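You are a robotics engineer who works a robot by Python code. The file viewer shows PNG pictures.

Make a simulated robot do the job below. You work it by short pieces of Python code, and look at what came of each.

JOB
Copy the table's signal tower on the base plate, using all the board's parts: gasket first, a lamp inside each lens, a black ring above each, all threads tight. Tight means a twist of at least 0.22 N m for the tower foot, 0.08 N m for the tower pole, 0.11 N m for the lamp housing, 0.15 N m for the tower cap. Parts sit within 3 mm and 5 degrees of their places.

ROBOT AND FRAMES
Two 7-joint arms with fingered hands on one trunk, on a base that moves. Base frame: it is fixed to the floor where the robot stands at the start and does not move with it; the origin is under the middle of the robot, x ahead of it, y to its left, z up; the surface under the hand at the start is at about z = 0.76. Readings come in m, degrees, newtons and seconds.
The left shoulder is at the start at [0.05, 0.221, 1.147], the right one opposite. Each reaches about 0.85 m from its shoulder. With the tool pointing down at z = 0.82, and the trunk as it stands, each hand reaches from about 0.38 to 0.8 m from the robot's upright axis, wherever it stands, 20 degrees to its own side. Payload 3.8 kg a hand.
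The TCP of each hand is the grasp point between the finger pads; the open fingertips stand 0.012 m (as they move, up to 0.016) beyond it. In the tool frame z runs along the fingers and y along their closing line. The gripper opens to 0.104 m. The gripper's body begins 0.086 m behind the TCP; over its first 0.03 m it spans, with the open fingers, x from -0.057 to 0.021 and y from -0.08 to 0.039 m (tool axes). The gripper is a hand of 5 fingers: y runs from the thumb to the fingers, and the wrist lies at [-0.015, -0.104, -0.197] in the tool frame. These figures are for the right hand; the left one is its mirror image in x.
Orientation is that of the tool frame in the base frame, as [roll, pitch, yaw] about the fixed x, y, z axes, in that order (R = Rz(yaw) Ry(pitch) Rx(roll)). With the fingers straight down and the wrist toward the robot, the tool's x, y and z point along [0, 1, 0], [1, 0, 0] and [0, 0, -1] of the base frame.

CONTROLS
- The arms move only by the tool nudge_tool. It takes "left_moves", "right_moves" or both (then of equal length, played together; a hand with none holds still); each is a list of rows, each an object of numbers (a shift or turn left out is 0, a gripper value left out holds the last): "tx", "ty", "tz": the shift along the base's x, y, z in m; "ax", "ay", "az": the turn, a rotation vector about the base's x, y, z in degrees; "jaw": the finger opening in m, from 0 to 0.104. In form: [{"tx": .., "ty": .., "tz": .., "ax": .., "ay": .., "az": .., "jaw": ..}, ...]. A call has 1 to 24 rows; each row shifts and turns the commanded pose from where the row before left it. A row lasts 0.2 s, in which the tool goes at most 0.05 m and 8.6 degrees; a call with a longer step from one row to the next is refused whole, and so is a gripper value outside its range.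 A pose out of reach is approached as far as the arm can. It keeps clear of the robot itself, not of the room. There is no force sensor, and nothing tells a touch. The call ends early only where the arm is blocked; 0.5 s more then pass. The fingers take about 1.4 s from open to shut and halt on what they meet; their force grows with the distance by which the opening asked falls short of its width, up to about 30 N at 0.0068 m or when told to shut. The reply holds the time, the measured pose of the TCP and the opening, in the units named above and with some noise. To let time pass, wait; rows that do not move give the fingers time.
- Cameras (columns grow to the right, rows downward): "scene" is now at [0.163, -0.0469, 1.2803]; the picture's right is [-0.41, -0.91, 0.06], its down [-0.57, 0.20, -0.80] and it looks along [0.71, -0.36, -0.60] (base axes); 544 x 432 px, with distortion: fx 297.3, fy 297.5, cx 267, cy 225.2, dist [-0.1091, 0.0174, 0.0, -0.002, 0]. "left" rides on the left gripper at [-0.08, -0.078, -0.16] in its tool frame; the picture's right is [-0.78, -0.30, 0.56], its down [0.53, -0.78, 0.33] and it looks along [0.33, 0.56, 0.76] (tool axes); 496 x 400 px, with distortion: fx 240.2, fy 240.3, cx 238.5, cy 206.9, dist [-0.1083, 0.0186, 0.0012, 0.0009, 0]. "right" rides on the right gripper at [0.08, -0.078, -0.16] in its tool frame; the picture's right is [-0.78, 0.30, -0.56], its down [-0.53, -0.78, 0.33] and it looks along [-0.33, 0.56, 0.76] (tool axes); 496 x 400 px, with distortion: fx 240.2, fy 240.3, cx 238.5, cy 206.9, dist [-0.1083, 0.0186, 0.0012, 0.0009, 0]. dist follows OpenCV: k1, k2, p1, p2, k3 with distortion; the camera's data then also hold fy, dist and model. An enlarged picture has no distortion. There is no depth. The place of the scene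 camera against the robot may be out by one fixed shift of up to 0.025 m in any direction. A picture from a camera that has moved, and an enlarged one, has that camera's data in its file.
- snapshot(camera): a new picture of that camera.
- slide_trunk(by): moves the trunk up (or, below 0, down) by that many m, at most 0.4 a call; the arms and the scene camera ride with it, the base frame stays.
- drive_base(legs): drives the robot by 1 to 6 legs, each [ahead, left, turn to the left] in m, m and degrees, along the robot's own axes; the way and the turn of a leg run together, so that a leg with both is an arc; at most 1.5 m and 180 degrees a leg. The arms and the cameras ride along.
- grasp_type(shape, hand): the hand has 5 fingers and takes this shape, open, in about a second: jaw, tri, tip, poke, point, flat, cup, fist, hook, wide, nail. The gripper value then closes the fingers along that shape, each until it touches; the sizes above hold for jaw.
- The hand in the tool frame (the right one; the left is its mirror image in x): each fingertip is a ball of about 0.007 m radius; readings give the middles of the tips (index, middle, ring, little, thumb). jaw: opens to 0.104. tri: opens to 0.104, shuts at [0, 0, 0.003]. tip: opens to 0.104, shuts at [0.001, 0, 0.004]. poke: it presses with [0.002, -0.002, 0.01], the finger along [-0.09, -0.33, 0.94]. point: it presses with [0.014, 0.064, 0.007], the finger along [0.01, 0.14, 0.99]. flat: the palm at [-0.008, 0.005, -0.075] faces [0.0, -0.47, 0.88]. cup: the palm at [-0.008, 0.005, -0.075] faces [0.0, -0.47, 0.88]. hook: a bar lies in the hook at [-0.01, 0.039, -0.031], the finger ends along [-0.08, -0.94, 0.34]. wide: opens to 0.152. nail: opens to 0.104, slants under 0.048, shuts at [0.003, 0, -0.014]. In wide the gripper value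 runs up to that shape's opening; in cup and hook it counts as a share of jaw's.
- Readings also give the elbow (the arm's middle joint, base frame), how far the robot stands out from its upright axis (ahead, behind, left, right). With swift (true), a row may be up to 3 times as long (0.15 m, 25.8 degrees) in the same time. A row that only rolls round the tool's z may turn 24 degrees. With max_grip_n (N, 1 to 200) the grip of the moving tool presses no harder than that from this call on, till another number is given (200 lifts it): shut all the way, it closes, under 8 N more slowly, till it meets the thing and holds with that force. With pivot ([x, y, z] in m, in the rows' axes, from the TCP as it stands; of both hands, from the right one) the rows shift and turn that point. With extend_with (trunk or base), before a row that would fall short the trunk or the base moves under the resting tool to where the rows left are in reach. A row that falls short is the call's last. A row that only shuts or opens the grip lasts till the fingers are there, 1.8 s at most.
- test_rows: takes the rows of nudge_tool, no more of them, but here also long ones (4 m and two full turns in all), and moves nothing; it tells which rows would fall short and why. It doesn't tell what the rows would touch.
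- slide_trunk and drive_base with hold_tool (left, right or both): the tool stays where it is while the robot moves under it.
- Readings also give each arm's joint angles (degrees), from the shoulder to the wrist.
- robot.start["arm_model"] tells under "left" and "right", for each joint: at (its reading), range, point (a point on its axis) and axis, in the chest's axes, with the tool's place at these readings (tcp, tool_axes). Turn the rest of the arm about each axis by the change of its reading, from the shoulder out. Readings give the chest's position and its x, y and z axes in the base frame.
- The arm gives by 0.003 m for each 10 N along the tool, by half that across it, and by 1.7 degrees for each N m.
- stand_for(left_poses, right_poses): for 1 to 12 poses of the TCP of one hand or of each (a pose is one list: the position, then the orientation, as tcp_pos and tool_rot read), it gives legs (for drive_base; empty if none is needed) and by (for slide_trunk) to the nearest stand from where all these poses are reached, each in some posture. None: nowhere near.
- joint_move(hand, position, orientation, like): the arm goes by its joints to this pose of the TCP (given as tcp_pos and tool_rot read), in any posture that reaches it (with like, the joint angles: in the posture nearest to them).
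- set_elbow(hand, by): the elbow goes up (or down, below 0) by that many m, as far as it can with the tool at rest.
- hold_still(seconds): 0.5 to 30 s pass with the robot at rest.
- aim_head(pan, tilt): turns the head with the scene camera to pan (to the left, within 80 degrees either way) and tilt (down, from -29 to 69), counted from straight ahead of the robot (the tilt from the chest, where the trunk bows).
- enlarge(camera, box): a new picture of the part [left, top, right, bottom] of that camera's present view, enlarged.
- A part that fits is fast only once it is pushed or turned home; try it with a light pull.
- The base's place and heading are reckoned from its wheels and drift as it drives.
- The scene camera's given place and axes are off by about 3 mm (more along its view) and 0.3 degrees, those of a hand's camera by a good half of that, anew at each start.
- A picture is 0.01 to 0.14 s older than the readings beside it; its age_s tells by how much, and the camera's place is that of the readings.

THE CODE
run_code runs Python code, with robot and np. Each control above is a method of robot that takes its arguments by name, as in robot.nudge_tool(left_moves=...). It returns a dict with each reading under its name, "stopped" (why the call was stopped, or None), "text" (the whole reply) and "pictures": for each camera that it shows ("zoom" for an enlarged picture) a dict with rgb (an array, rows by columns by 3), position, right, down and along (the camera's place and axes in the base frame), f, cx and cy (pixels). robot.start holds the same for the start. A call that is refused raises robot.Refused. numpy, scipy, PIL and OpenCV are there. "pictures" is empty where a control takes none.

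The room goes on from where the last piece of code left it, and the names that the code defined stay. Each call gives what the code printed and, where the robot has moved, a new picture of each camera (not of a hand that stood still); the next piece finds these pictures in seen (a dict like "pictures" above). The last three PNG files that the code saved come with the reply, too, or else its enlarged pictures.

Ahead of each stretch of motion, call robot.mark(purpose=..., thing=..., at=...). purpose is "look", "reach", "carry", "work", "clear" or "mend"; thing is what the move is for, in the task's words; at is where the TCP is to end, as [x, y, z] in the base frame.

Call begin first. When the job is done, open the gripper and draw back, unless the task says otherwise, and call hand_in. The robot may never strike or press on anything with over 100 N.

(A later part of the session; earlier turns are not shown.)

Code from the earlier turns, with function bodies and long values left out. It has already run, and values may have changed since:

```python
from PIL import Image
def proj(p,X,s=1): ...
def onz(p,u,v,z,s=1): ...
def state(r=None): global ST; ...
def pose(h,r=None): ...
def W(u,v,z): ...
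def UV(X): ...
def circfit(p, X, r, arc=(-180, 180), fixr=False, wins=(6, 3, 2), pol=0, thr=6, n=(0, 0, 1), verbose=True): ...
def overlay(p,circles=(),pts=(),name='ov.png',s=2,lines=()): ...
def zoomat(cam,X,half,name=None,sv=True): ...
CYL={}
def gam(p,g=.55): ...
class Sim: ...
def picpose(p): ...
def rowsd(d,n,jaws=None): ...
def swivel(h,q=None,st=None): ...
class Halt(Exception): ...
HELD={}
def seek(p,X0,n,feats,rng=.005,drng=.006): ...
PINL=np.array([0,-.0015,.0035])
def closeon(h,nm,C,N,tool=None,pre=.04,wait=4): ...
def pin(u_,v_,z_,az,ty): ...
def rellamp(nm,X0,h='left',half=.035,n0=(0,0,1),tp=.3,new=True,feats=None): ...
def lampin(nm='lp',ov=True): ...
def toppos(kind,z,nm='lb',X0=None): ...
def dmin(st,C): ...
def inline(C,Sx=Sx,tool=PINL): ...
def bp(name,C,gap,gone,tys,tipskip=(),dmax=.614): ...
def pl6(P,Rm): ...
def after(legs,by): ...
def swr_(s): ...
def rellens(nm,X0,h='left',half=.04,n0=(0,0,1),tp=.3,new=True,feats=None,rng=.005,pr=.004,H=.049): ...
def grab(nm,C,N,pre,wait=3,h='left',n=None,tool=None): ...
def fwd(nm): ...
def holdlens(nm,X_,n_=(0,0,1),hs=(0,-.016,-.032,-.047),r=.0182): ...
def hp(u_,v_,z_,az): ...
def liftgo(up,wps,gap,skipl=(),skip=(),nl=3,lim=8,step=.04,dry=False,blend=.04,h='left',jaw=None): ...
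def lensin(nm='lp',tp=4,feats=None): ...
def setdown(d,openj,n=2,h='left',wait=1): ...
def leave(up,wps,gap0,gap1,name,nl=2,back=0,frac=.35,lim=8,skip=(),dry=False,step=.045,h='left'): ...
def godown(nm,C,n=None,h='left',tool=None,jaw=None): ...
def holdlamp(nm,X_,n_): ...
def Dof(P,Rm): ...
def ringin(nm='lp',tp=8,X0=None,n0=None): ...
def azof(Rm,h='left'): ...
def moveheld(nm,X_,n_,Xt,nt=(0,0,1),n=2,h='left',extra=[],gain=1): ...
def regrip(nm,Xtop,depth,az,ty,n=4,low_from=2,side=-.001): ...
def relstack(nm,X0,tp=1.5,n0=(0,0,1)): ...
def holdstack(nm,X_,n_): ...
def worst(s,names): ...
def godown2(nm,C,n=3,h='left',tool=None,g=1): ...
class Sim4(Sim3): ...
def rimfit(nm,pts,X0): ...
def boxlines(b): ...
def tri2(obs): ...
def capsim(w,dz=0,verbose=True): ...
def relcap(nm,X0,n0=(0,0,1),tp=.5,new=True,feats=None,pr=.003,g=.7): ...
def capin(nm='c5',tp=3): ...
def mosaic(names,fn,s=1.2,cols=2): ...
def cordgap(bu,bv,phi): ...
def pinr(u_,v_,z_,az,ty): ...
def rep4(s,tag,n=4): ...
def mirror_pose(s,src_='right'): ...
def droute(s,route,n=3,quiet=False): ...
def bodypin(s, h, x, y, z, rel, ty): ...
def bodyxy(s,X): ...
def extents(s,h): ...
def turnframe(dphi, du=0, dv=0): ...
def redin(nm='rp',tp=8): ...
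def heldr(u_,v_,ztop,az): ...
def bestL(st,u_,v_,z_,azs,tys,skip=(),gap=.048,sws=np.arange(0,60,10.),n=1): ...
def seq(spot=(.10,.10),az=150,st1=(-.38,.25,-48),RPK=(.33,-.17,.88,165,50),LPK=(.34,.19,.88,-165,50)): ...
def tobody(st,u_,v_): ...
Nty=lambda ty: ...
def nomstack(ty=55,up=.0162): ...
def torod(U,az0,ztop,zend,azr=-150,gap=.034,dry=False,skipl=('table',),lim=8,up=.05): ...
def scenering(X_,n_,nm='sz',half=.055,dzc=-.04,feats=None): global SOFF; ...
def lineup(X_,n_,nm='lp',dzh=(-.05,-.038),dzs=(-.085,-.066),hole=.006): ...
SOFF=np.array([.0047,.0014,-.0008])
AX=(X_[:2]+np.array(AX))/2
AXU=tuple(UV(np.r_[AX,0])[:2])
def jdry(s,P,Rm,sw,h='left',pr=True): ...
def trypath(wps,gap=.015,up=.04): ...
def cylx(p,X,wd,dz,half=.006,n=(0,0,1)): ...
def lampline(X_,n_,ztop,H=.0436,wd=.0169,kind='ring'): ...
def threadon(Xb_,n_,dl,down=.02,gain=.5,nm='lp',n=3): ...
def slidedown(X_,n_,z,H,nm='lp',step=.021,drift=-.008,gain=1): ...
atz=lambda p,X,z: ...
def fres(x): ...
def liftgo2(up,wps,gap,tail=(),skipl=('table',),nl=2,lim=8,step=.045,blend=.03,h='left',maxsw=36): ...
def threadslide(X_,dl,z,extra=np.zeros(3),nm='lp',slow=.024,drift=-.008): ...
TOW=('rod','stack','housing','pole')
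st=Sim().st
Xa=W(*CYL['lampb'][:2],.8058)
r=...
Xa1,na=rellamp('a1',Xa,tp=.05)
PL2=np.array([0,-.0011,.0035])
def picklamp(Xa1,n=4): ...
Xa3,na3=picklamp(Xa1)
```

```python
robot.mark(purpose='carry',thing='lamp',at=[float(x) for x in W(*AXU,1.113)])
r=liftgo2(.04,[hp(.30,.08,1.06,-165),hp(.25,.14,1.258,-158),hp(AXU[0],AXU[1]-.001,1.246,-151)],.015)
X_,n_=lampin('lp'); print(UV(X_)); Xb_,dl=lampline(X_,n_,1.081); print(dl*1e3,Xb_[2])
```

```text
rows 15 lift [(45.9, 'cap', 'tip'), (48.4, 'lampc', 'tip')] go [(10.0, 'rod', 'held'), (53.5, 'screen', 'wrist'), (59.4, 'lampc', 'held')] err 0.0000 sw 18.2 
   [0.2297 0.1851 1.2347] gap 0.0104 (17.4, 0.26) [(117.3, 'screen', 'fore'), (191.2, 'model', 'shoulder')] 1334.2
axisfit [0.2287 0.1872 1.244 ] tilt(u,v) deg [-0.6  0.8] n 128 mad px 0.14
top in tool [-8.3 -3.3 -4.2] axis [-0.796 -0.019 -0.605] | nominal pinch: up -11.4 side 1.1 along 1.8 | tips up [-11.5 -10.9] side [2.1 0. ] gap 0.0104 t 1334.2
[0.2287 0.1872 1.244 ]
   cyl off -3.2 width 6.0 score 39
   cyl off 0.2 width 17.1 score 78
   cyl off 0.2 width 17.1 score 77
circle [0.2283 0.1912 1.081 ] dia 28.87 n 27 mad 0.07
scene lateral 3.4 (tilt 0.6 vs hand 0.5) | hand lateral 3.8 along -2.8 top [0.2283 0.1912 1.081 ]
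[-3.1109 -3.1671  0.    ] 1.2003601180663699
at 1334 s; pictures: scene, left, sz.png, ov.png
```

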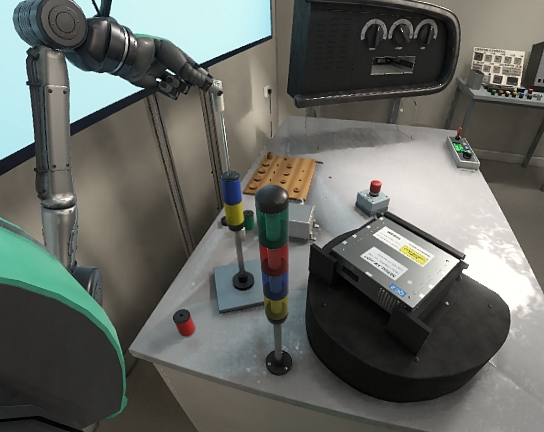

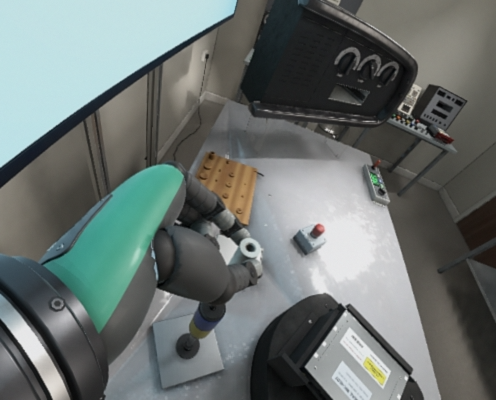

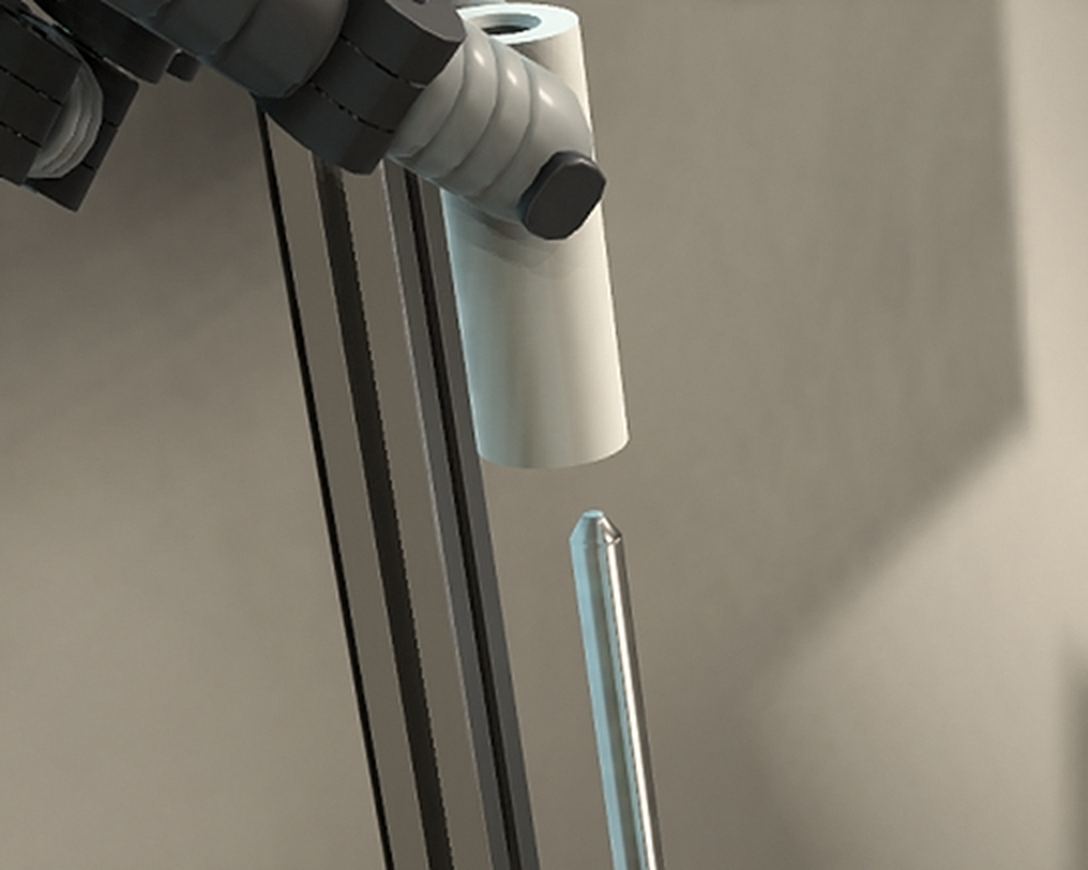

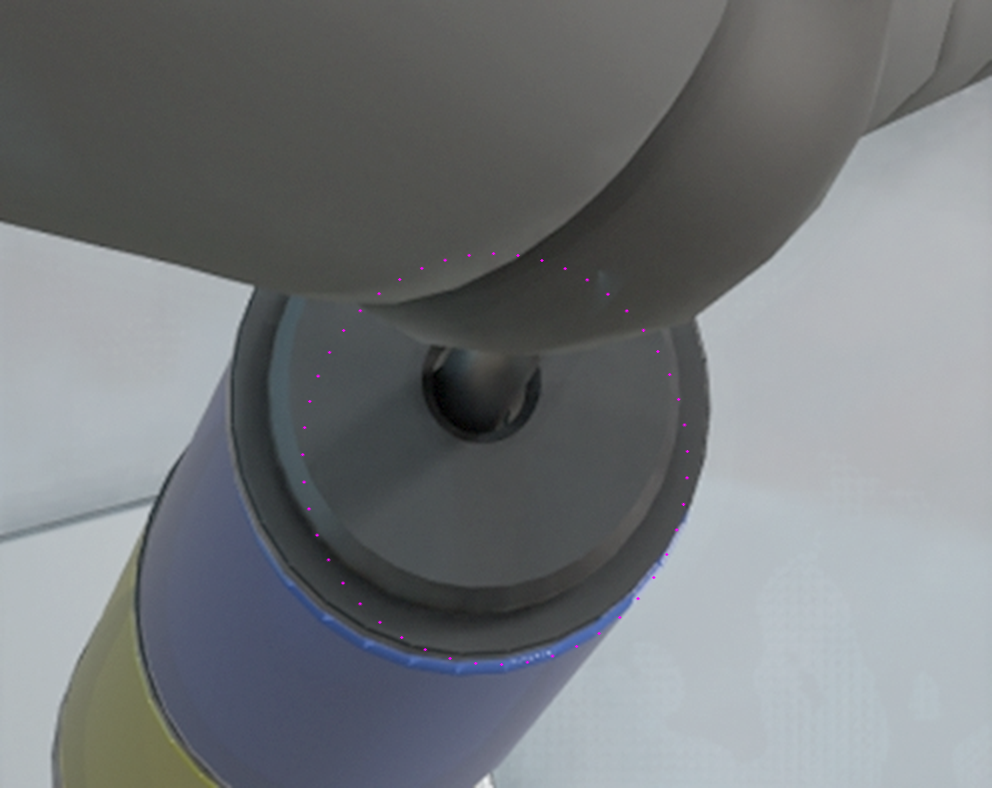

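```python
def toppos2(z,nm='lb',arc=(-100,100),new=True):
    X0=np.r_[AX,z]
    if new: zoomat('left',X0,.03,nm,sv=False)
    pg=gam(nm,.7); Xs=seek(pg,X0,(0,0,1),[(0,.00452,arc),(0,.01454,arc)],.004,0); Xs=onz(pg,*proj(pg,Xs)[0],z)
    X1_,r1=circfit(pg,Xs,.00452,arc=arc,fixr=True,wins=(2,1.5),thr=2); X2_,r2=circfit(pg,X1_,.01454,arc=arc,fixr=True,wins=(2,1.5),thr=2)
    overlay(pg,circles=[(X1_,r1),(X2_,r2)]); return (X1_+X2_)/2
_toppos=toppos
def toppos(kind,z,nm='lb',X0=None): return toppos2(z,nm) if kind=='ring2' else _toppos(kind,z,nm,X0)
Xb_,dl=lampline(X_,n_,1.081,kind='ring2'); print(dl*1e3,Xb_[2])
```

```text
cyl off -3.2 width 6.0 score 39
   cyl off 0.2 width 17.1 score 78
   cyl off 0.2 width 17.1 score 77
circle [0.2329 0.1887 1.081 ] dia 9.04 n 48 mad 0.01
circle [0.2331 0.1888 1.081 ] dia 29.08 n 38 mad 0.04
scene lateral 3.4 (tilt 0.6 vs hand 0.5) | hand lateral 3.7 along 2.6 top [0.233  0.1888 1.081 ]
[ 2.2213 -3.6629  0.    ] 1.2003601180663699
at 1334 s; pictures: sz.png, ov.png
```

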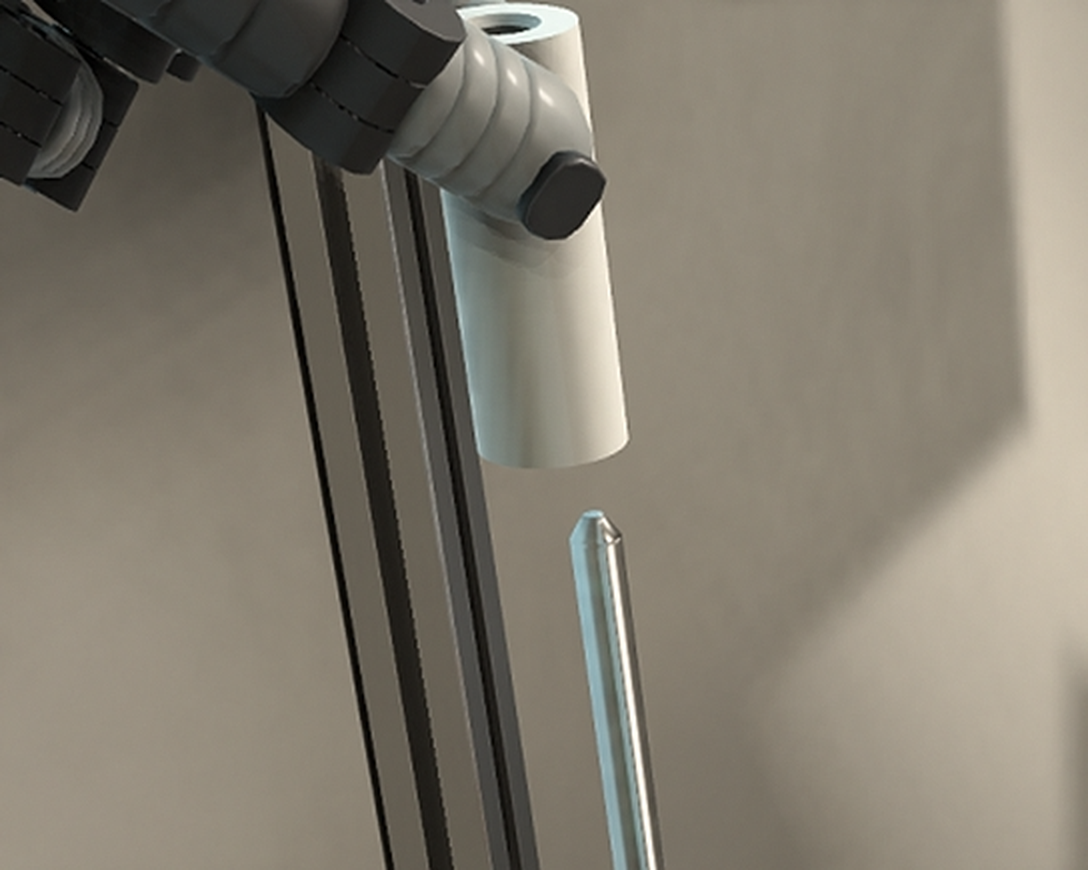

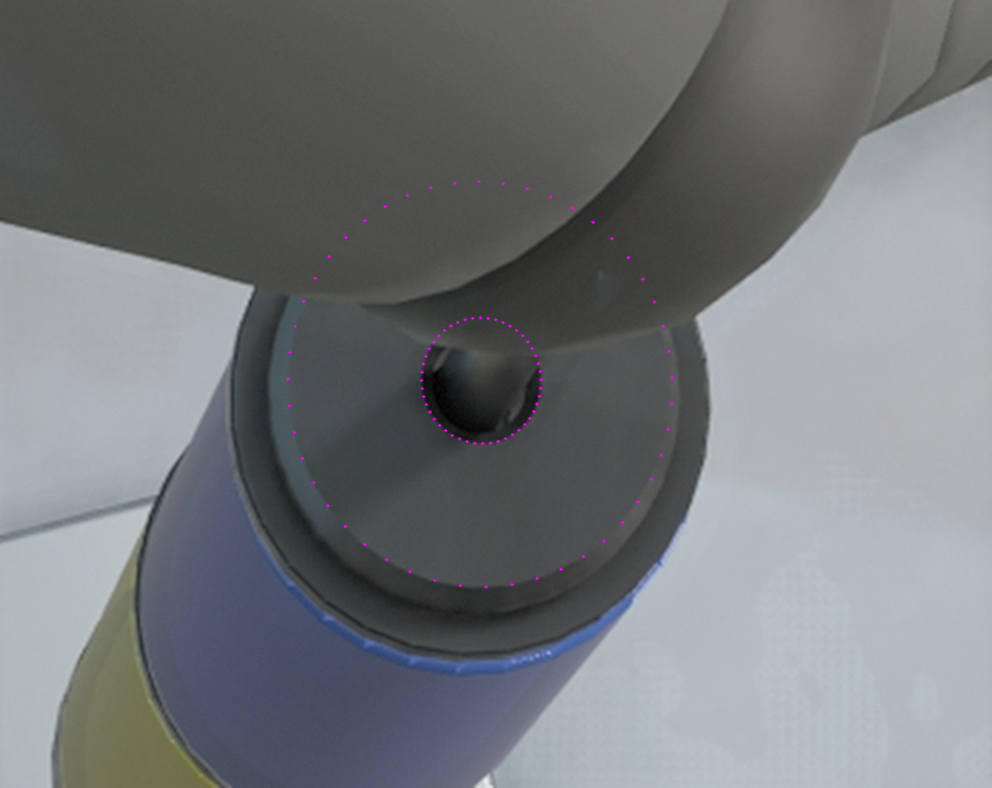

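```python
r=moveheld('lp',Xb_,n_,Xb_+dl+[0,0,-.003],n=2,gain=.7)
X_,n_=lampin('lp'); Xb_,dl=lampline(X_,n_,1.081,kind='ring2'); print(dl*1e3,Xb_[2]); Image.open('sz.png').save('sz0.png')
if np.linalg.norm(dl)<.002:
    r=threadon(Xb_,n_,dl,down=.022)
    X_,n_=lampin('lp'); print(UV(X_)); zoomat('scene',X_+SOFF-[0,0,.035],.05,'sz')
```

```text
1334.8 gap 0.0104 None
axisfit [0.2328 0.1893 1.2413] tilt(u,v) deg [0.  0.5] n 127 mad px 0.13
top in tool [-8.5 -3.4 -4.6] axis [-0.796 -0.014 -0.605] | nominal pinch: up -11.7 side 1.3 along 1.9 | tips up [-11.8 -11.3] side [2.3 0.2] gap 0.0104 t 1334.8
   cyl off 0.4 width 6.1 score 39
   cyl off -0.3 width 17.1 score 48
   cyl off -0.3 width 17.1 score 49
circle [0.2335 0.1882 1.081 ] dia 9.04 n 50 mad 0.01
circle [0.2336 0.1883 1.081 ] dia 29.08 n 39 mad 0.03
scene lateral -0.6 (tilt 0.6 vs hand 0.5) | hand lateral -0.2 along 1.0 top [0.2335 0.1883 1.081 ]
[1.0464 0.5518 0.    ] 1.1977031762285306
1336.1 gap 0.0104 None
axisfit [0.2333 0.1903 1.2206] tilt(u,v) deg [0.7 2. ] n 124 mad px 0.12
top in tool [-8.5 -3.2 -4. ] axis [-0.816 -0.021 -0.577] | nominal pinch: up -11.3 side 1.2 along 1.7 | tips up [-11.4 -10.8] side [2.2 0.1] gap 0.0104 t 1336.1
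[0.2333 0.1903 1.2206]
at 1336 s; pictures: scene, left, sz0.png, ov.png, sz.png
```

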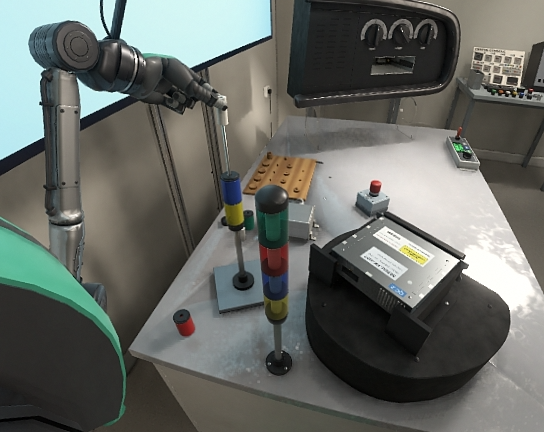

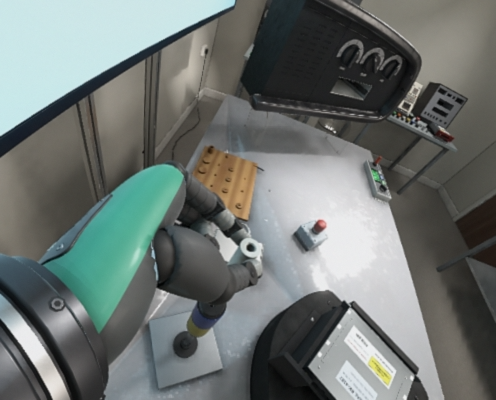

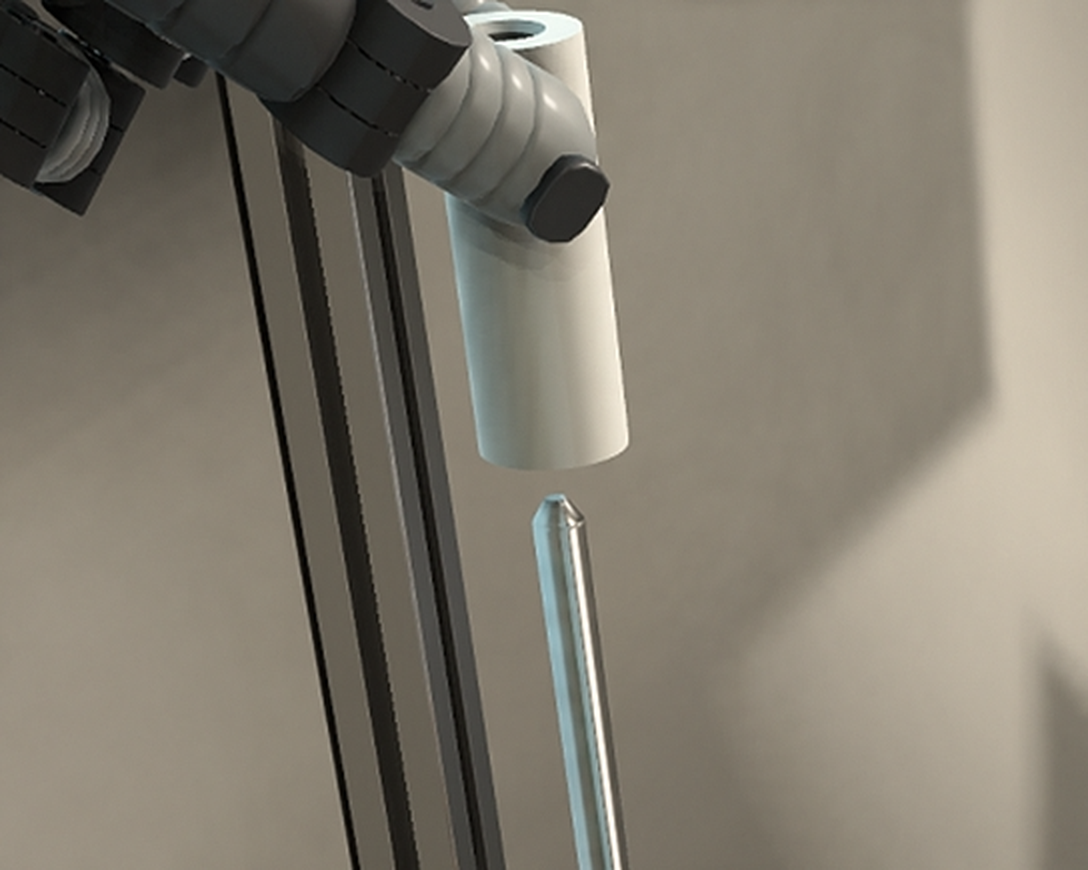

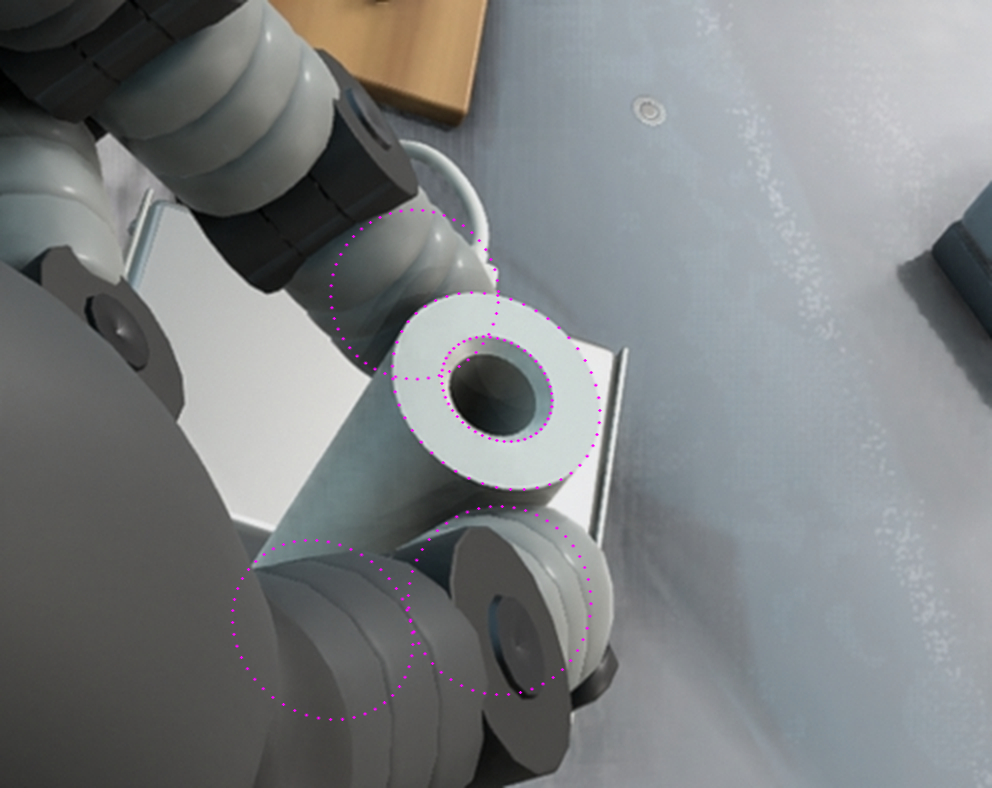

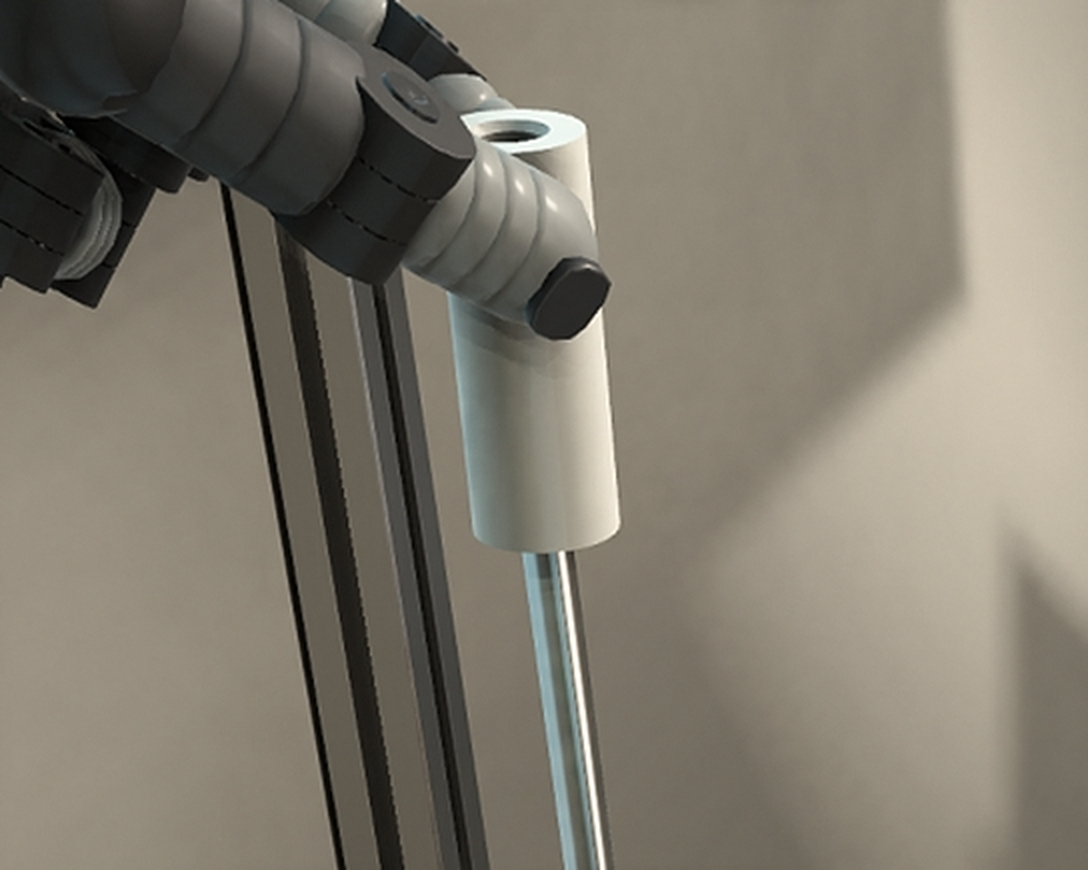

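```python
r=slidedown(X_,n_,1.1255,.036,gain=.8,drift=-.004)
X_,n_=lampin('lp'); print(UV(X_)); zoomat('scene',X_+SOFF-[0,0,.035],.05,'sz')
```

```text
1337.6 gap 0.0104 None (15.3, 0.264)
axisfit [0.2337 0.1896 1.1245] tilt(u,v) deg [0.4 0. ] n 130 mad px 0.11
top in tool [-8.6 -3.4 -4.3] axis [-0.815 -0.016 -0.579] | nominal pinch: up -11.5 side 1.4 along 1.9 | tips up [-11.5 -11.1] side [2.3 0.3] gap 0.0104 t 1337.6
[0.2337 0.1896 1.1245]
at 1338 s; pictures: scene, left, ov.png, sz.png
```

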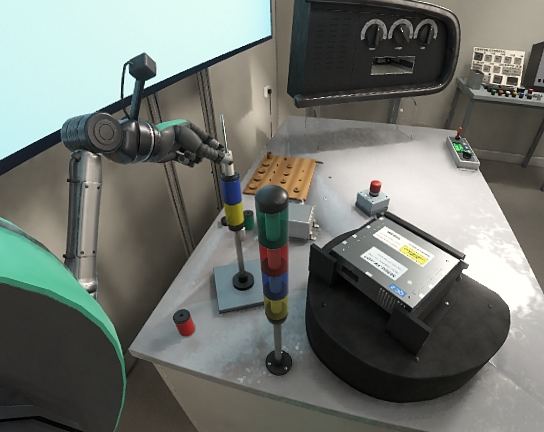

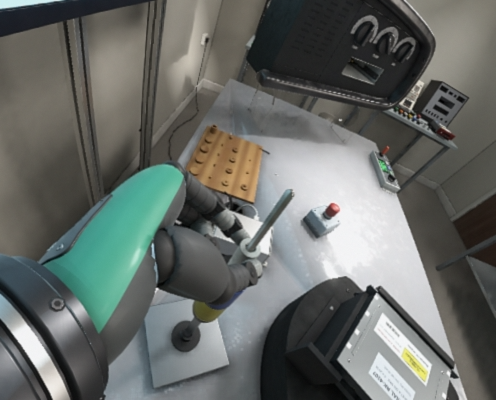

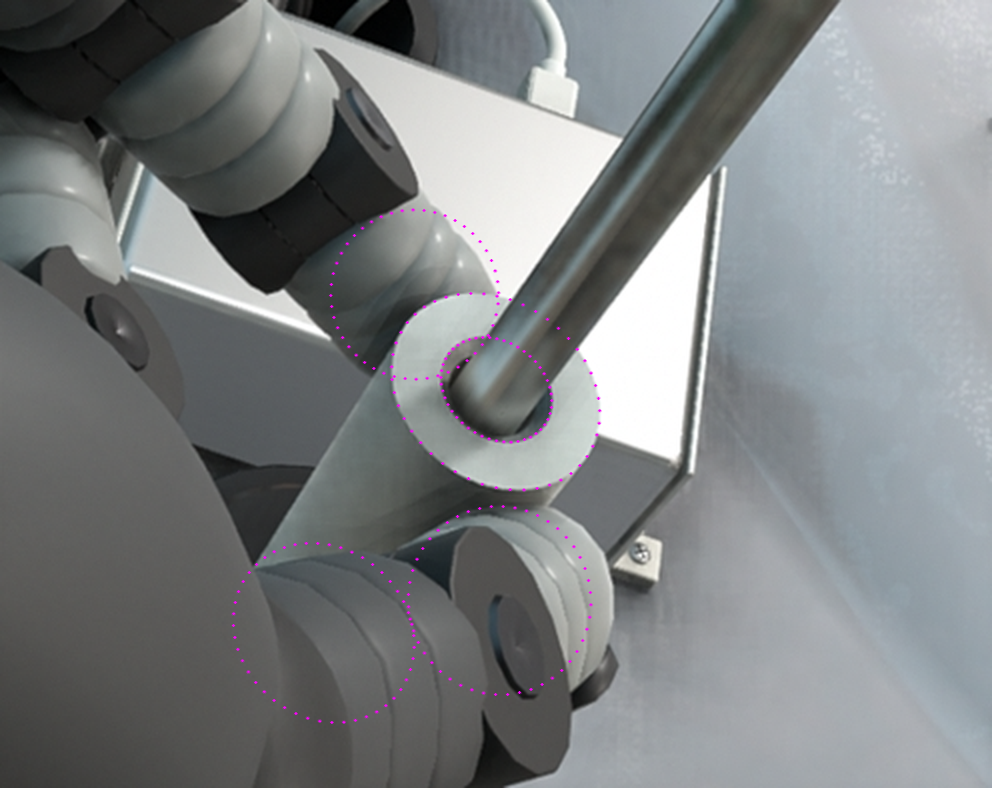

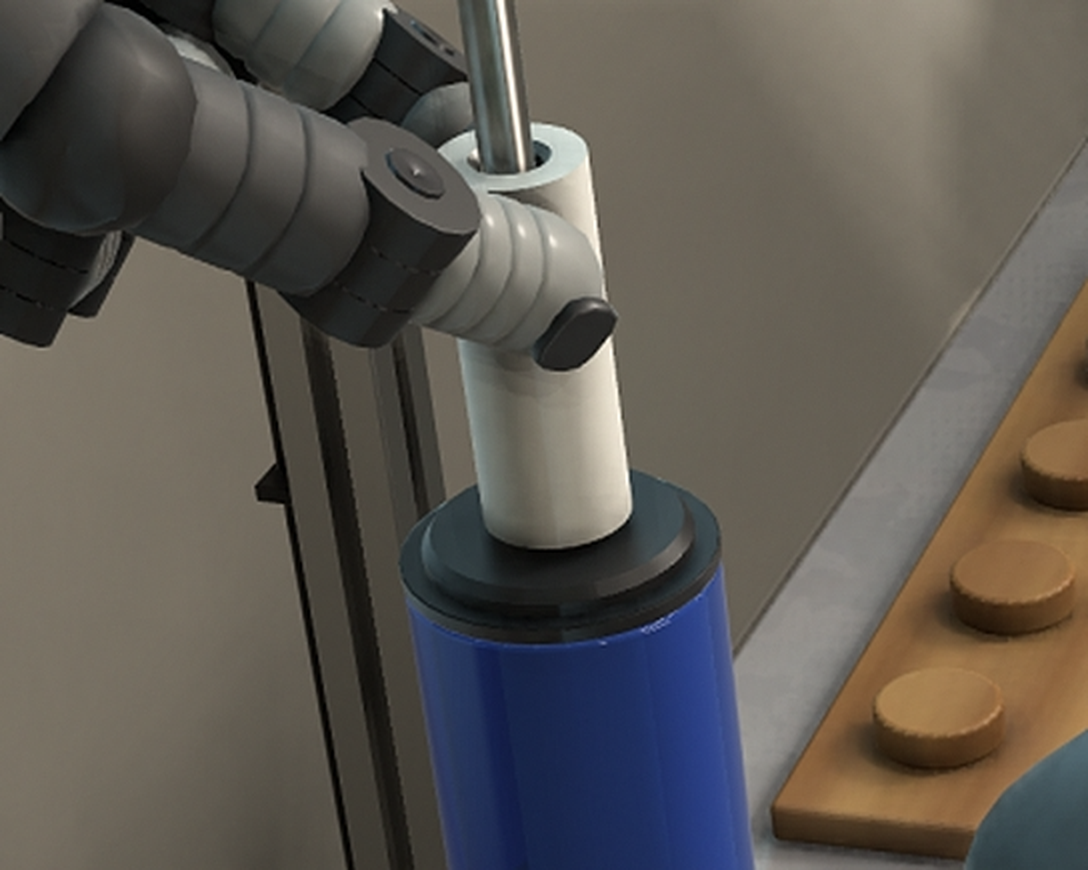

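```python
r=setdown([0,0,-.002],.028,n=1,wait=0)
CYL['tl']=(AXU[0],AXU[1],.0085,1.08,1.124); TOW=('rod','stack','housing','pole','tl')
u_,v_=CYL['red'][:2]; Xr3=W(u_,v_,.8175)
robot.mark(purpose='reach',thing='red lens',at=[float(x) for x in Xr3-[0,0,.017]])
r=leave(0.0,[pin(.13,.125,.95,-138,54),pin(u_,v_+.001,.842,-132,55)],.028,.049,TOW,nl=2,back=.04,frac=.1)
Xr1,nr=relstack('y1',Xr3,tp=.3); print(UV(Xr1))
```

```text
1339.1 gap 0.0255 [0.234  0.1874 1.1146] None
rows 11 lift [(79.2, 'screen', 'wrist'), (166.6, 'model', 'thumb')] go [(19.6, 'red', 'tip'), (30.1, 'stack', 'tip'), (37.8, 'tl', 'tip')] err 0.0002 q [-17.  -1.  63. 104.  79. -79. -13.] jm 22.0 sw 24.5 
   [0.0784 0.1079 0.8419] q [-37.6, 13.2, 47.5, 103.7, 99.9, -56.0, -13.6] gap 0.0462 (55.1, 0.224) [(143.8, 'table', 'wr'), (170.9, 'red', 'wr')] 1341.8
axisfit [0.0807 0.1051 0.8176] tilt(u,v) deg [-0.  -0.1] n 122 mad px 0.07
centre in tool [23.8  0.5 13.7] axis [-0.819  0.004 -0.573] | nominal pinch: up 25.3 side 5.3 along -2.0 | tips up [24.9 25.3] side [5.  4.5] gap 0.0462 t 1341.8
[0.0807 0.1051 0.8176]
at 1342 s; pictures: scene, left, ov.png
```

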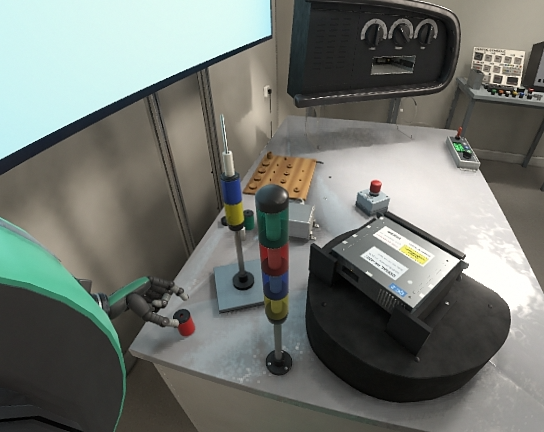

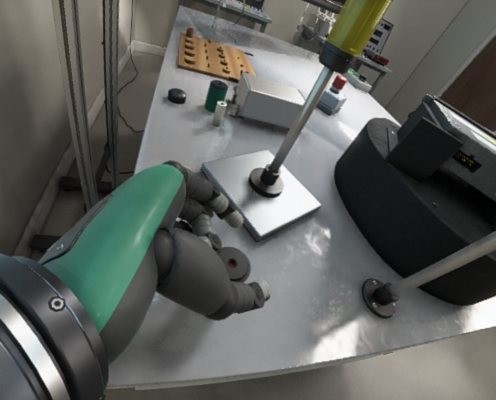

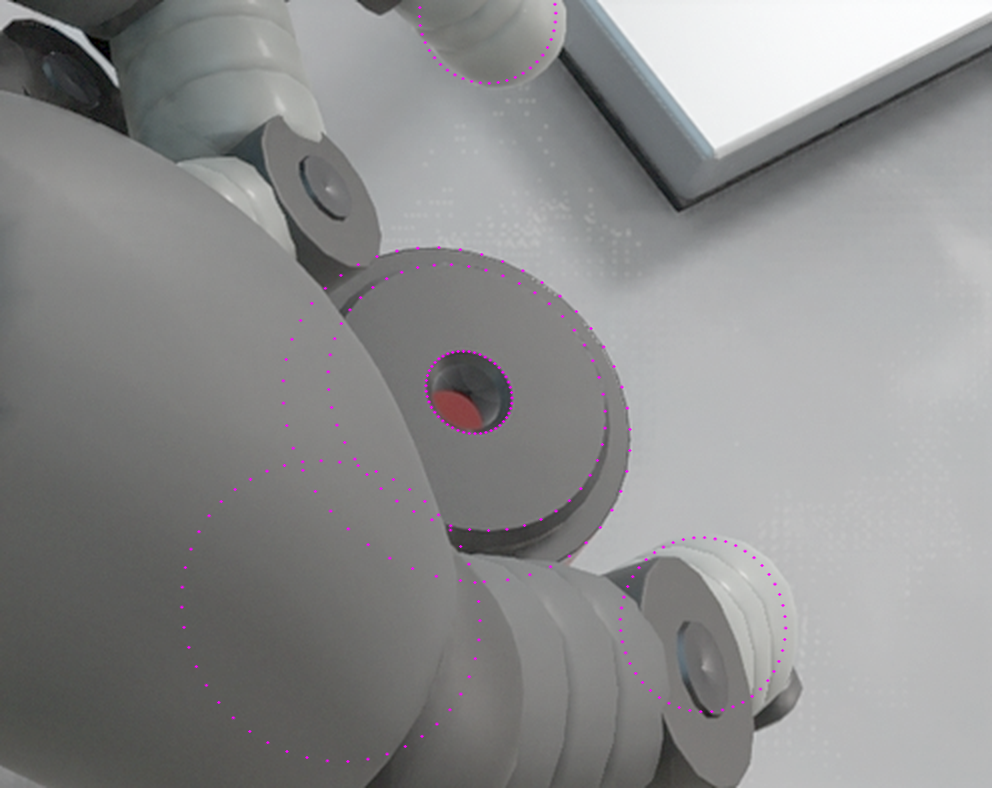

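```python
def pickstack(X1,n=4,nm='y1'):
    godown2(nm,X1-[0,0,.016],n=n)
    X2_,n2_=relstack('y2',X1,tp=.3); P_,R_=picpose('y2'); C=X2_-[0,0,.017]+fwd('y2')*.0002; d=C-(P_+R_@PINL)
    if np.linalg.norm(d)>.005 or n2_[2]<.999: raise Halt('look')
    closeon('left','y2',C,3,pre=.042,wait=3)
    return relstack('y3',X2_,tp=3)
Xy3,ny3=pickstack(Xr1)
holdstack('y3',Xy3,[0,0,1.]); CYL.pop('red')
trypath([(.20,.08,.95,-160),(.25,.09,1.10,-172),(.25,.13,1.268,-172),(*AXU,1.262,-152)],gap=.034)
trypath([(.16,.10,1.0,-155),(.20,.13,1.268,-165),(*AXU,1.262,-152)],gap=.034)
trypath([(.22,.08,.93,-150),(.28,.10,1.10,-170),(.27,.14,1.268,-172),(*AXU,1.262,-152)],gap=.034)
```

```text
shift [  3.8   4.2 -37.2]
1343.0 None [(111.1, 'table', 'wr'), (154.7, 'red', 'wr')]
axisfit [0.0806 0.1059 0.8176] tilt(u,v) deg [-0.  0.] n 151 mad px 0.10
centre in tool [-7.7 -4.5 -2.7] axis [-0.82   0.002 -0.572] | nominal pinch: up -9.9 side 0.6 along 3.0 | tips up [-10.3  -9.8] side [ 0.4 -0.1] gap 0.0462 t 1343.0
shift [-2.7  1.5 -3. ]
1344.4 0.0293 [[-0.0001, 0.0232, 0.0042], [-0.0002, -0.0236, 0.003], [0.0095, -0.004, -0.0514]] None
axisfit [0.0815 0.1062 0.8157] tilt(u,v) deg [ 0.  -0.3] n 151 mad px 0.13
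centre in tool [-10.4  -2.1  -3.2] axis [-0.817  0.004 -0.577] | nominal pinch: up -12.3 side -0.5 along 0.6 | tips up [-12.6 -12. ] side [ 0.1 -0.8] gap 0.0293 t 1344.4
 err 0.0000 [(17.2, 'rod', 'l', 'held'), (33.3, 'screen', 'l', 'elbow'), (51.7, 'table', 'l', 'held')] self {'l': 87.4, 'r': 24.8} sw 37.9 35.8 L [0.23 0.19 1.25] [  3.  56.  47. 126.  62. -83.  79.] R [-0.1   0.69  0.84]
 err 0.0000 [(-24.3, 'screen', 'l', 'elbow'), (17.4, 'rod', 'l', 'held'), (55.3, 'stack', 'l', 'held')] self {'l': 86.1, 'r': 24.8} sw 56.3 35.8 L [0.23 0.19 1.25] [-27.  66.  66. 126.  70. -69.  86.] R [-0.1   0.69  0.84]
 err 0.0000 [(17.4, 'rod', 'l', 'held'), (17.9, 'screen', 'l', 'elbow'), (49.5, 'table', 'l', 'held')] self {'l': 92.0, 'r': 24.8} sw 38.6 35.8 L [0.23 0.19 1.25] [  2.  56.  48. 126.  62. -83.  79.] R [-0.1   0.69  0.84]
at 1344 s; pictures: scene, left, ov.png
```

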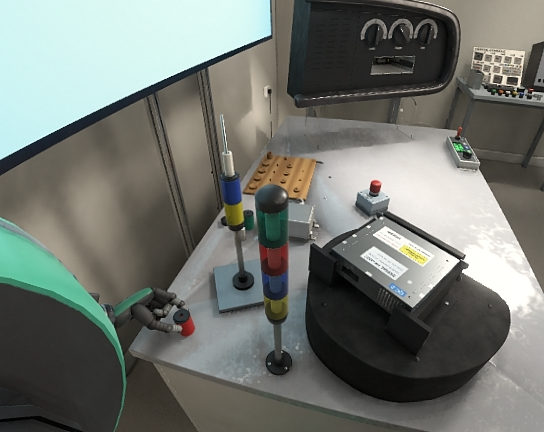

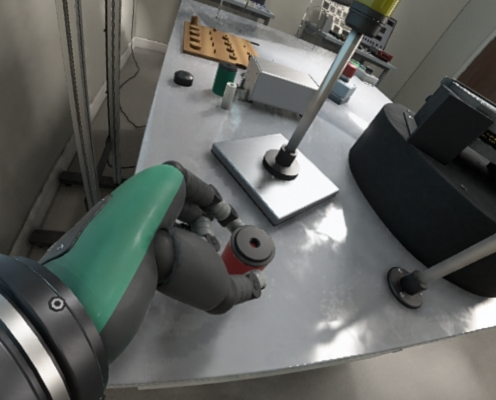

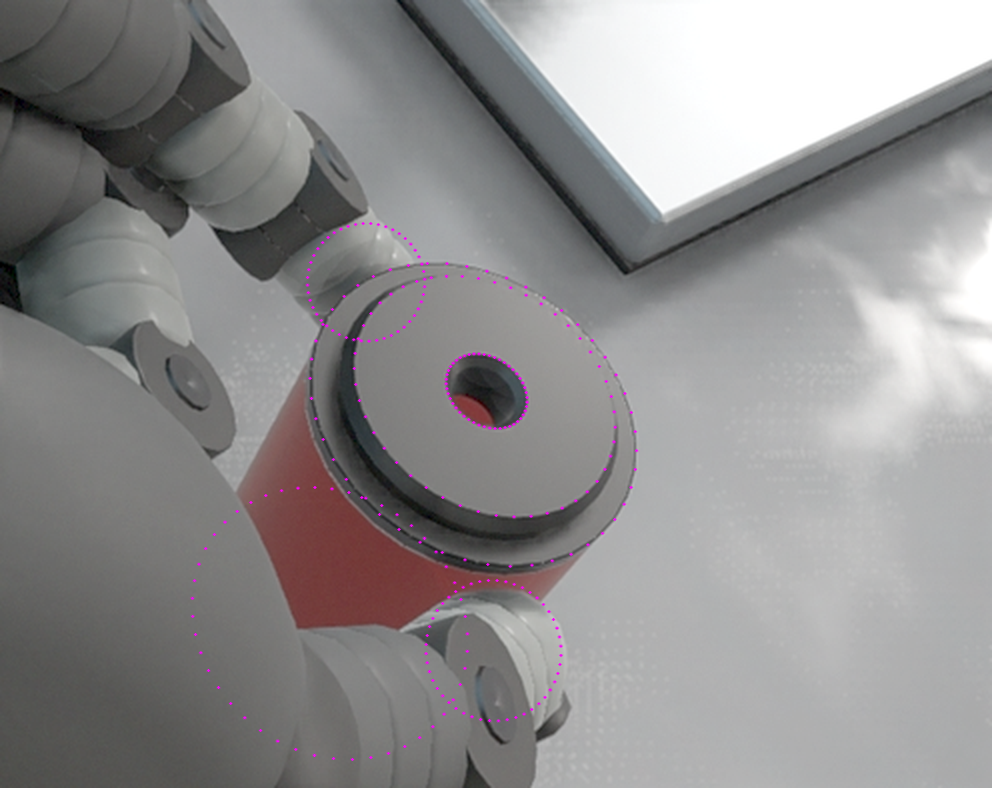

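```python
for tgt in [(.19,.15,1.27,-152),(.20,.14,1.27,-155),(.18,.16,1.27,-150),(.21,.165,1.275,-152)]:
    for sw in (20,26):
        s=Sim(held=HELD,gap=.034,shape='tip'); P_,R_=s.pose('left'); s.arms('up',left=[(P_+[0,0,.04],R_)])
        print(tgt,sw); jdry(s,*hp(*tgt),sw)
```

```text
(0.19, 0.15, 1.27, -152) 20
[ 10.  46.  55. 129.  62. -98.  70.] [[0.08, 0.103, 0.84, 0.357], [0.136, 0.137, 0.921, 2.19], [0.172, 0.158, 1.003, 2.291], [0.193, 0.166, 1.086, 3.386], [0.2, 0.162, 1.171, 3.615], [0.19, 0.146, 1.256, 0.0]] [(3.7, 'stack', 'tip'), (12.8, 'tl', 'tip'), (18.6, 'rod', 'tip')] self 85.9 maxtilt 4
(0.19, 0.15, 1.27, -152) 26
[  3.  49.  58. 129.  66. -93.  72.] [[0.08, 0.103, 0.84, 0.357], [0.135, 0.129, 0.921, 2.07], [0.171, 0.147, 1.004, 2.732], [0.191, 0.155, 1.087, 3.801], [0.198, 0.155, 1.171, 3.673], [0.19, 0.146, 1.256, 0.0]] [(14.7, 'stack', 'tip'), (22.1, 'tl', 'held'), (23.4, 'screen', 'wr')] self 85.9 maxtilt 4
(0.2, 0.14, 1.27, -155) 20
[ 11.  47.  54. 128.  59. -97.  70.] [[0.08, 0.103, 0.84, 0.357], [0.137, 0.137, 0.918, 1.952], [0.175, 0.156, 0.999, 2.553], [0.199, 0.162, 1.082, 4.205], [0.208, 0.155, 1.167, 4.269], [0.2, 0.136, 1.256, 0.0]] [(5.3, 'stack', 'tip'), (12.3, 'tl', 'held'), (17.9, 'rod', 'held')] self 85.9 maxtilt 5
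(0.2, 0.14, 1.27, -155) 26
[  4.  50.  57. 128.  63. -93.  73.] [[0.08, 0.103, 0.84, 0.357], [0.135, 0.129, 0.919, 1.99], [0.173, 0.145, 0.999, 3.131], [0.197, 0.151, 1.082, 4.604], [0.206, 0.148, 1.167, 4.32], [0.2, 0.136, 1.256, 0.0]] [(13.8, 'stack', 'held'), (20.4, 'tl', 'held'), (24.4, 'screen', 'wr')] self 85.9 maxtilt 5
(0.18, 0.16, 1.27, -150) 20
[ 10.  46.  56. 131.  65. -98.  70.] [[0.08, 0.103, 0.84, 0.357], [0.135, 0.138, 0.924, 2.46], [0.169, 0.161, 1.008, 2.358], [0.187, 0.171, 1.091, 2.942], [0.191, 0.169, 1.174, 3.231], [0.18, 0.156, 1.256, 0.0]] [(4.3, 'stack', 'tip'), (11.2, 'tl', 'tip'), (17.5, 'rod', 'tip')] self 85.9 maxtilt 3
(0.18, 0.16, 1.27, -150) 26
[  3.  49.  59. 131.  68. -93.  72.] [[0.08, 0.103, 0.84, 0.357], [0.134, 0.13, 0.924, 2.24], [0.168, 0.149, 1.008, 2.648], [0.186, 0.16, 1.092, 3.36], [0.19, 0.162, 1.174, 3.296], [0.18, 0.156, 1.256, 0.0]] [(13.9, 'stack', 'tip'), (20.4, 'tl', 'tip'), (24.0, 'screen', 'wr')] self 85.9 maxtilt 4
(0.21, 0.165, 1.275, -152) 20
[ 16.  47.  48. 127.  58. -98.  71.] [[0.08, 0.103, 0.84, 0.357], [0.14, 0.146, 0.917, 2.546], [0.18, 0.173, 0.999, 2.687], [0.206, 0.184, 1.083, 3.757], [0.216, 0.179, 1.17, 3.942], [0.21, 0.161, 1.261, 0.0]] [(-17.1, 'stack', 'tip'), (-8.9, 'tl', 'tip'), (-3.5, 'rod', 'tip')] self 85.9 maxtilt 4
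(0.21, 0.165, 1.275, -152) 26
[ 10.  50.  51. 127.  62. -93.  73.] [[0.08, 0.103, 0.84, 0.357], [0.139, 0.139, 0.918, 2.481], [0.179, 0.163, 1.0, 3.141], [0.204, 0.174, 1.084, 4.176], [0.215, 0.173, 1.171, 4.006], [0.21, 0.161, 1.261, 0.0]] [(-8.2, 'stack', 'tip'), (-1.0, 'tl', 'held'), (2.1, 'rod', 'held')] self 85.9 maxtilt 4
at 1344 s; pictures: none, as the robot has not moved
```

```python
robot.mark(purpose='carry',thing='red lens with its black ring',at=[float(x) for x in W(*AXU,1.116)])
r=liftgo2(.03,[hp(.15,.10,.95,-148),hp(.20,.11,1.05,-160)],.034,maxsw=60,skipl=('table',))
for dz in (-.04,-.06,-.08):
    s=Sim4(held=HELD,gap=.034,shape='tip'); s.elbow('e','left',dz); rep4(s,'el %.2f'%dz,2)
    s.arms('go',left=[hp(.225,.13,1.268,-165),hp(*AXU,1.262,-151)],blend=.03); rep4(s,'   ',3)
```

```text
rows 9 lift [(63.1, 'platec3', 'held'), (71.6, 'plate3', 'held')] go [(47.5, 'table', 'held'), (50.6, 'stack', 'held'), (55.4, 'housing', 'held')] err 0.0002 sw 46.0 
   [0.1993 0.1026 1.0393] gap 0.0291 (46.4, 0.265) [(65.4, 'screen', 'wr'), (191.2, 'model', 'shoulder')] 1346.6
el -0.04 err 0.0000 [(52.3, 'stack', 'l', 'held'), (57.3, 'housing', 'l', 'held')] self {'l': 119.8, 'r': 24.7} sw 33.3 35.6 L [0.2  0.1  1.04] [-21.  20.  54. 129.  52. -61.  54.] R [-0.1   0.69  0.84]
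    err 0.0000 [(17.4, 'rod', 'l', 'held'), (30.4, 'screen', 'l', 'elbow'), (40.9, 'stack', 'l', 'held')] self {'l': 126.3, 'r': 24.7} sw 40.5 35.6 L [0.23 0.19 1.25] [ -1.  58.  49. 126.  64. -81.  79.] R [-0.1   0.69  0.84]
el -0.06 err 0.0000 [(52.2, 'stack', 'l', 'held'), (57.2, 'housing', 'l', 'held')] self {'l': 91.1, 'r': 24.7} sw 23.3 35.6 L [0.2  0.1  1.04] [-13.  14.  55. 129.  49. -68.  48.] R [-0.1   0.69  0.84]
    err 0.0000 [(17.4, 'rod', 'l', 'held'), (40.9, 'stack', 'l', 'held'), (45.2, 'tl', 'l', 'held')] self {'l': 101.1, 'r': 24.7} sw 29.8 35.6 L [0.23 0.19 1.25] [ 12.  51.  43. 126.  59. -89.  75.] R [-0.1   0.69  0.84]
el -0.08 err 0.0000 [(52.2, 'stack', 'l', 'held'), (57.2, 'housing', 'l', 'held')] self {'l': 49.1, 'r': 24.7} sw 6.7 35.6 L [0.2  0.1  1.04] [ -0.   6.  58. 129.  44. -78.  38.] R [-0.1   0.69  0.84]
    err 0.0000 [(17.4, 'rod', 'l', 'held'), (41.0, 'stack', 'l', 'held'), (45.2, 'tl', 'l', 'held')] self {'l': 59.2, 'r': 24.7} sw 9.6 35.6 L [0.23 0.19 1.25] [  29.   36.   39.  126.   47. -102.   64.] R [-0.1   0.69  0.84]
at 1347 s; pictures: scene, left
```

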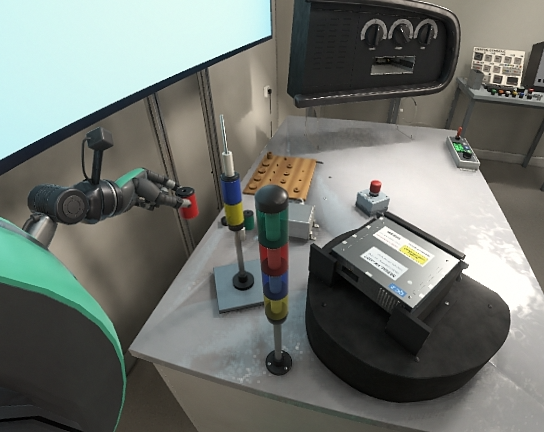

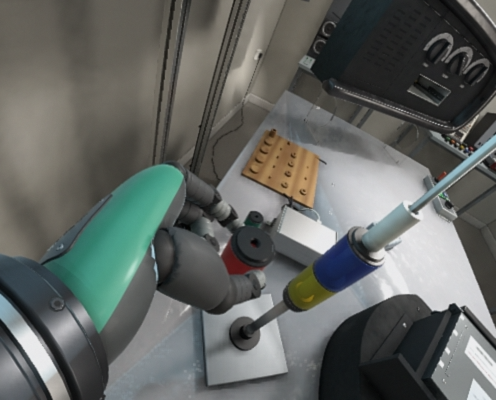

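```python
state(robot.set_elbow(hand='left',by=-.063)); print(swivel('left'))
P_,R_=pose('left')
r=liftgo2(.04,[hp(.225,.13,1.268,-165),hp(AXU[0],AXU[1]-.0005,1.262,-151)],.034,nl=1,tail=[dict()]+rowsd(np.array([0,0,-.047]),3))
X_,n_=ringin('lp'); print(UV(X_)); dl,A2_,e2_=lineup(X_,n_)
```

```text
(19.6, 0.265)
rows 13 lift [(52.7, 'stack', 'held'), (60.4, 'screen', 'wrist')] go [(17.4, 'rod', 'held'), (46.5, 'stack', 'held'), (48.7, 'tl', 'held')] err 0.0002 sw 27.0 
   [0.2309 0.1881 1.1996] gap 0.0294 (25.2, 0.265) [(112.2, 'screen', 'fore'), (177.1, 'rod', 'wr')] 1350.8
axisfit [0.2314 0.1921 1.2146] tilt(u,v) deg [-1.   2.1] n 141 mad px 0.11
centre in tool [-10.1  -2.4  -2.4] axis [-0.833 -0.023 -0.554] | nominal pinch: up -11.7 side -0.7 along 0.9 | tips up [-12.6 -11.7] side [-0.1 -1.1] gap 0.0294 t 1350.8
[0.2314 0.1921 1.2146]
axisfit [0.2322 0.1888 1.2142] tilt(u,v) deg [-1.3  2.3] n 122 mad px 0.12
   rod off 1.9 width 5.9 score 34
   rod off 2.9 width 6.0 score 11
scene -1.7 hand -2.7  angle 44 move xy mm [2.2 1.5] uv [ 1.1 -2.4] scene-hand [ 2.5  2.4 -0.5]
at 1351 s; pictures: scene, left, ov.png, ovs.png
```

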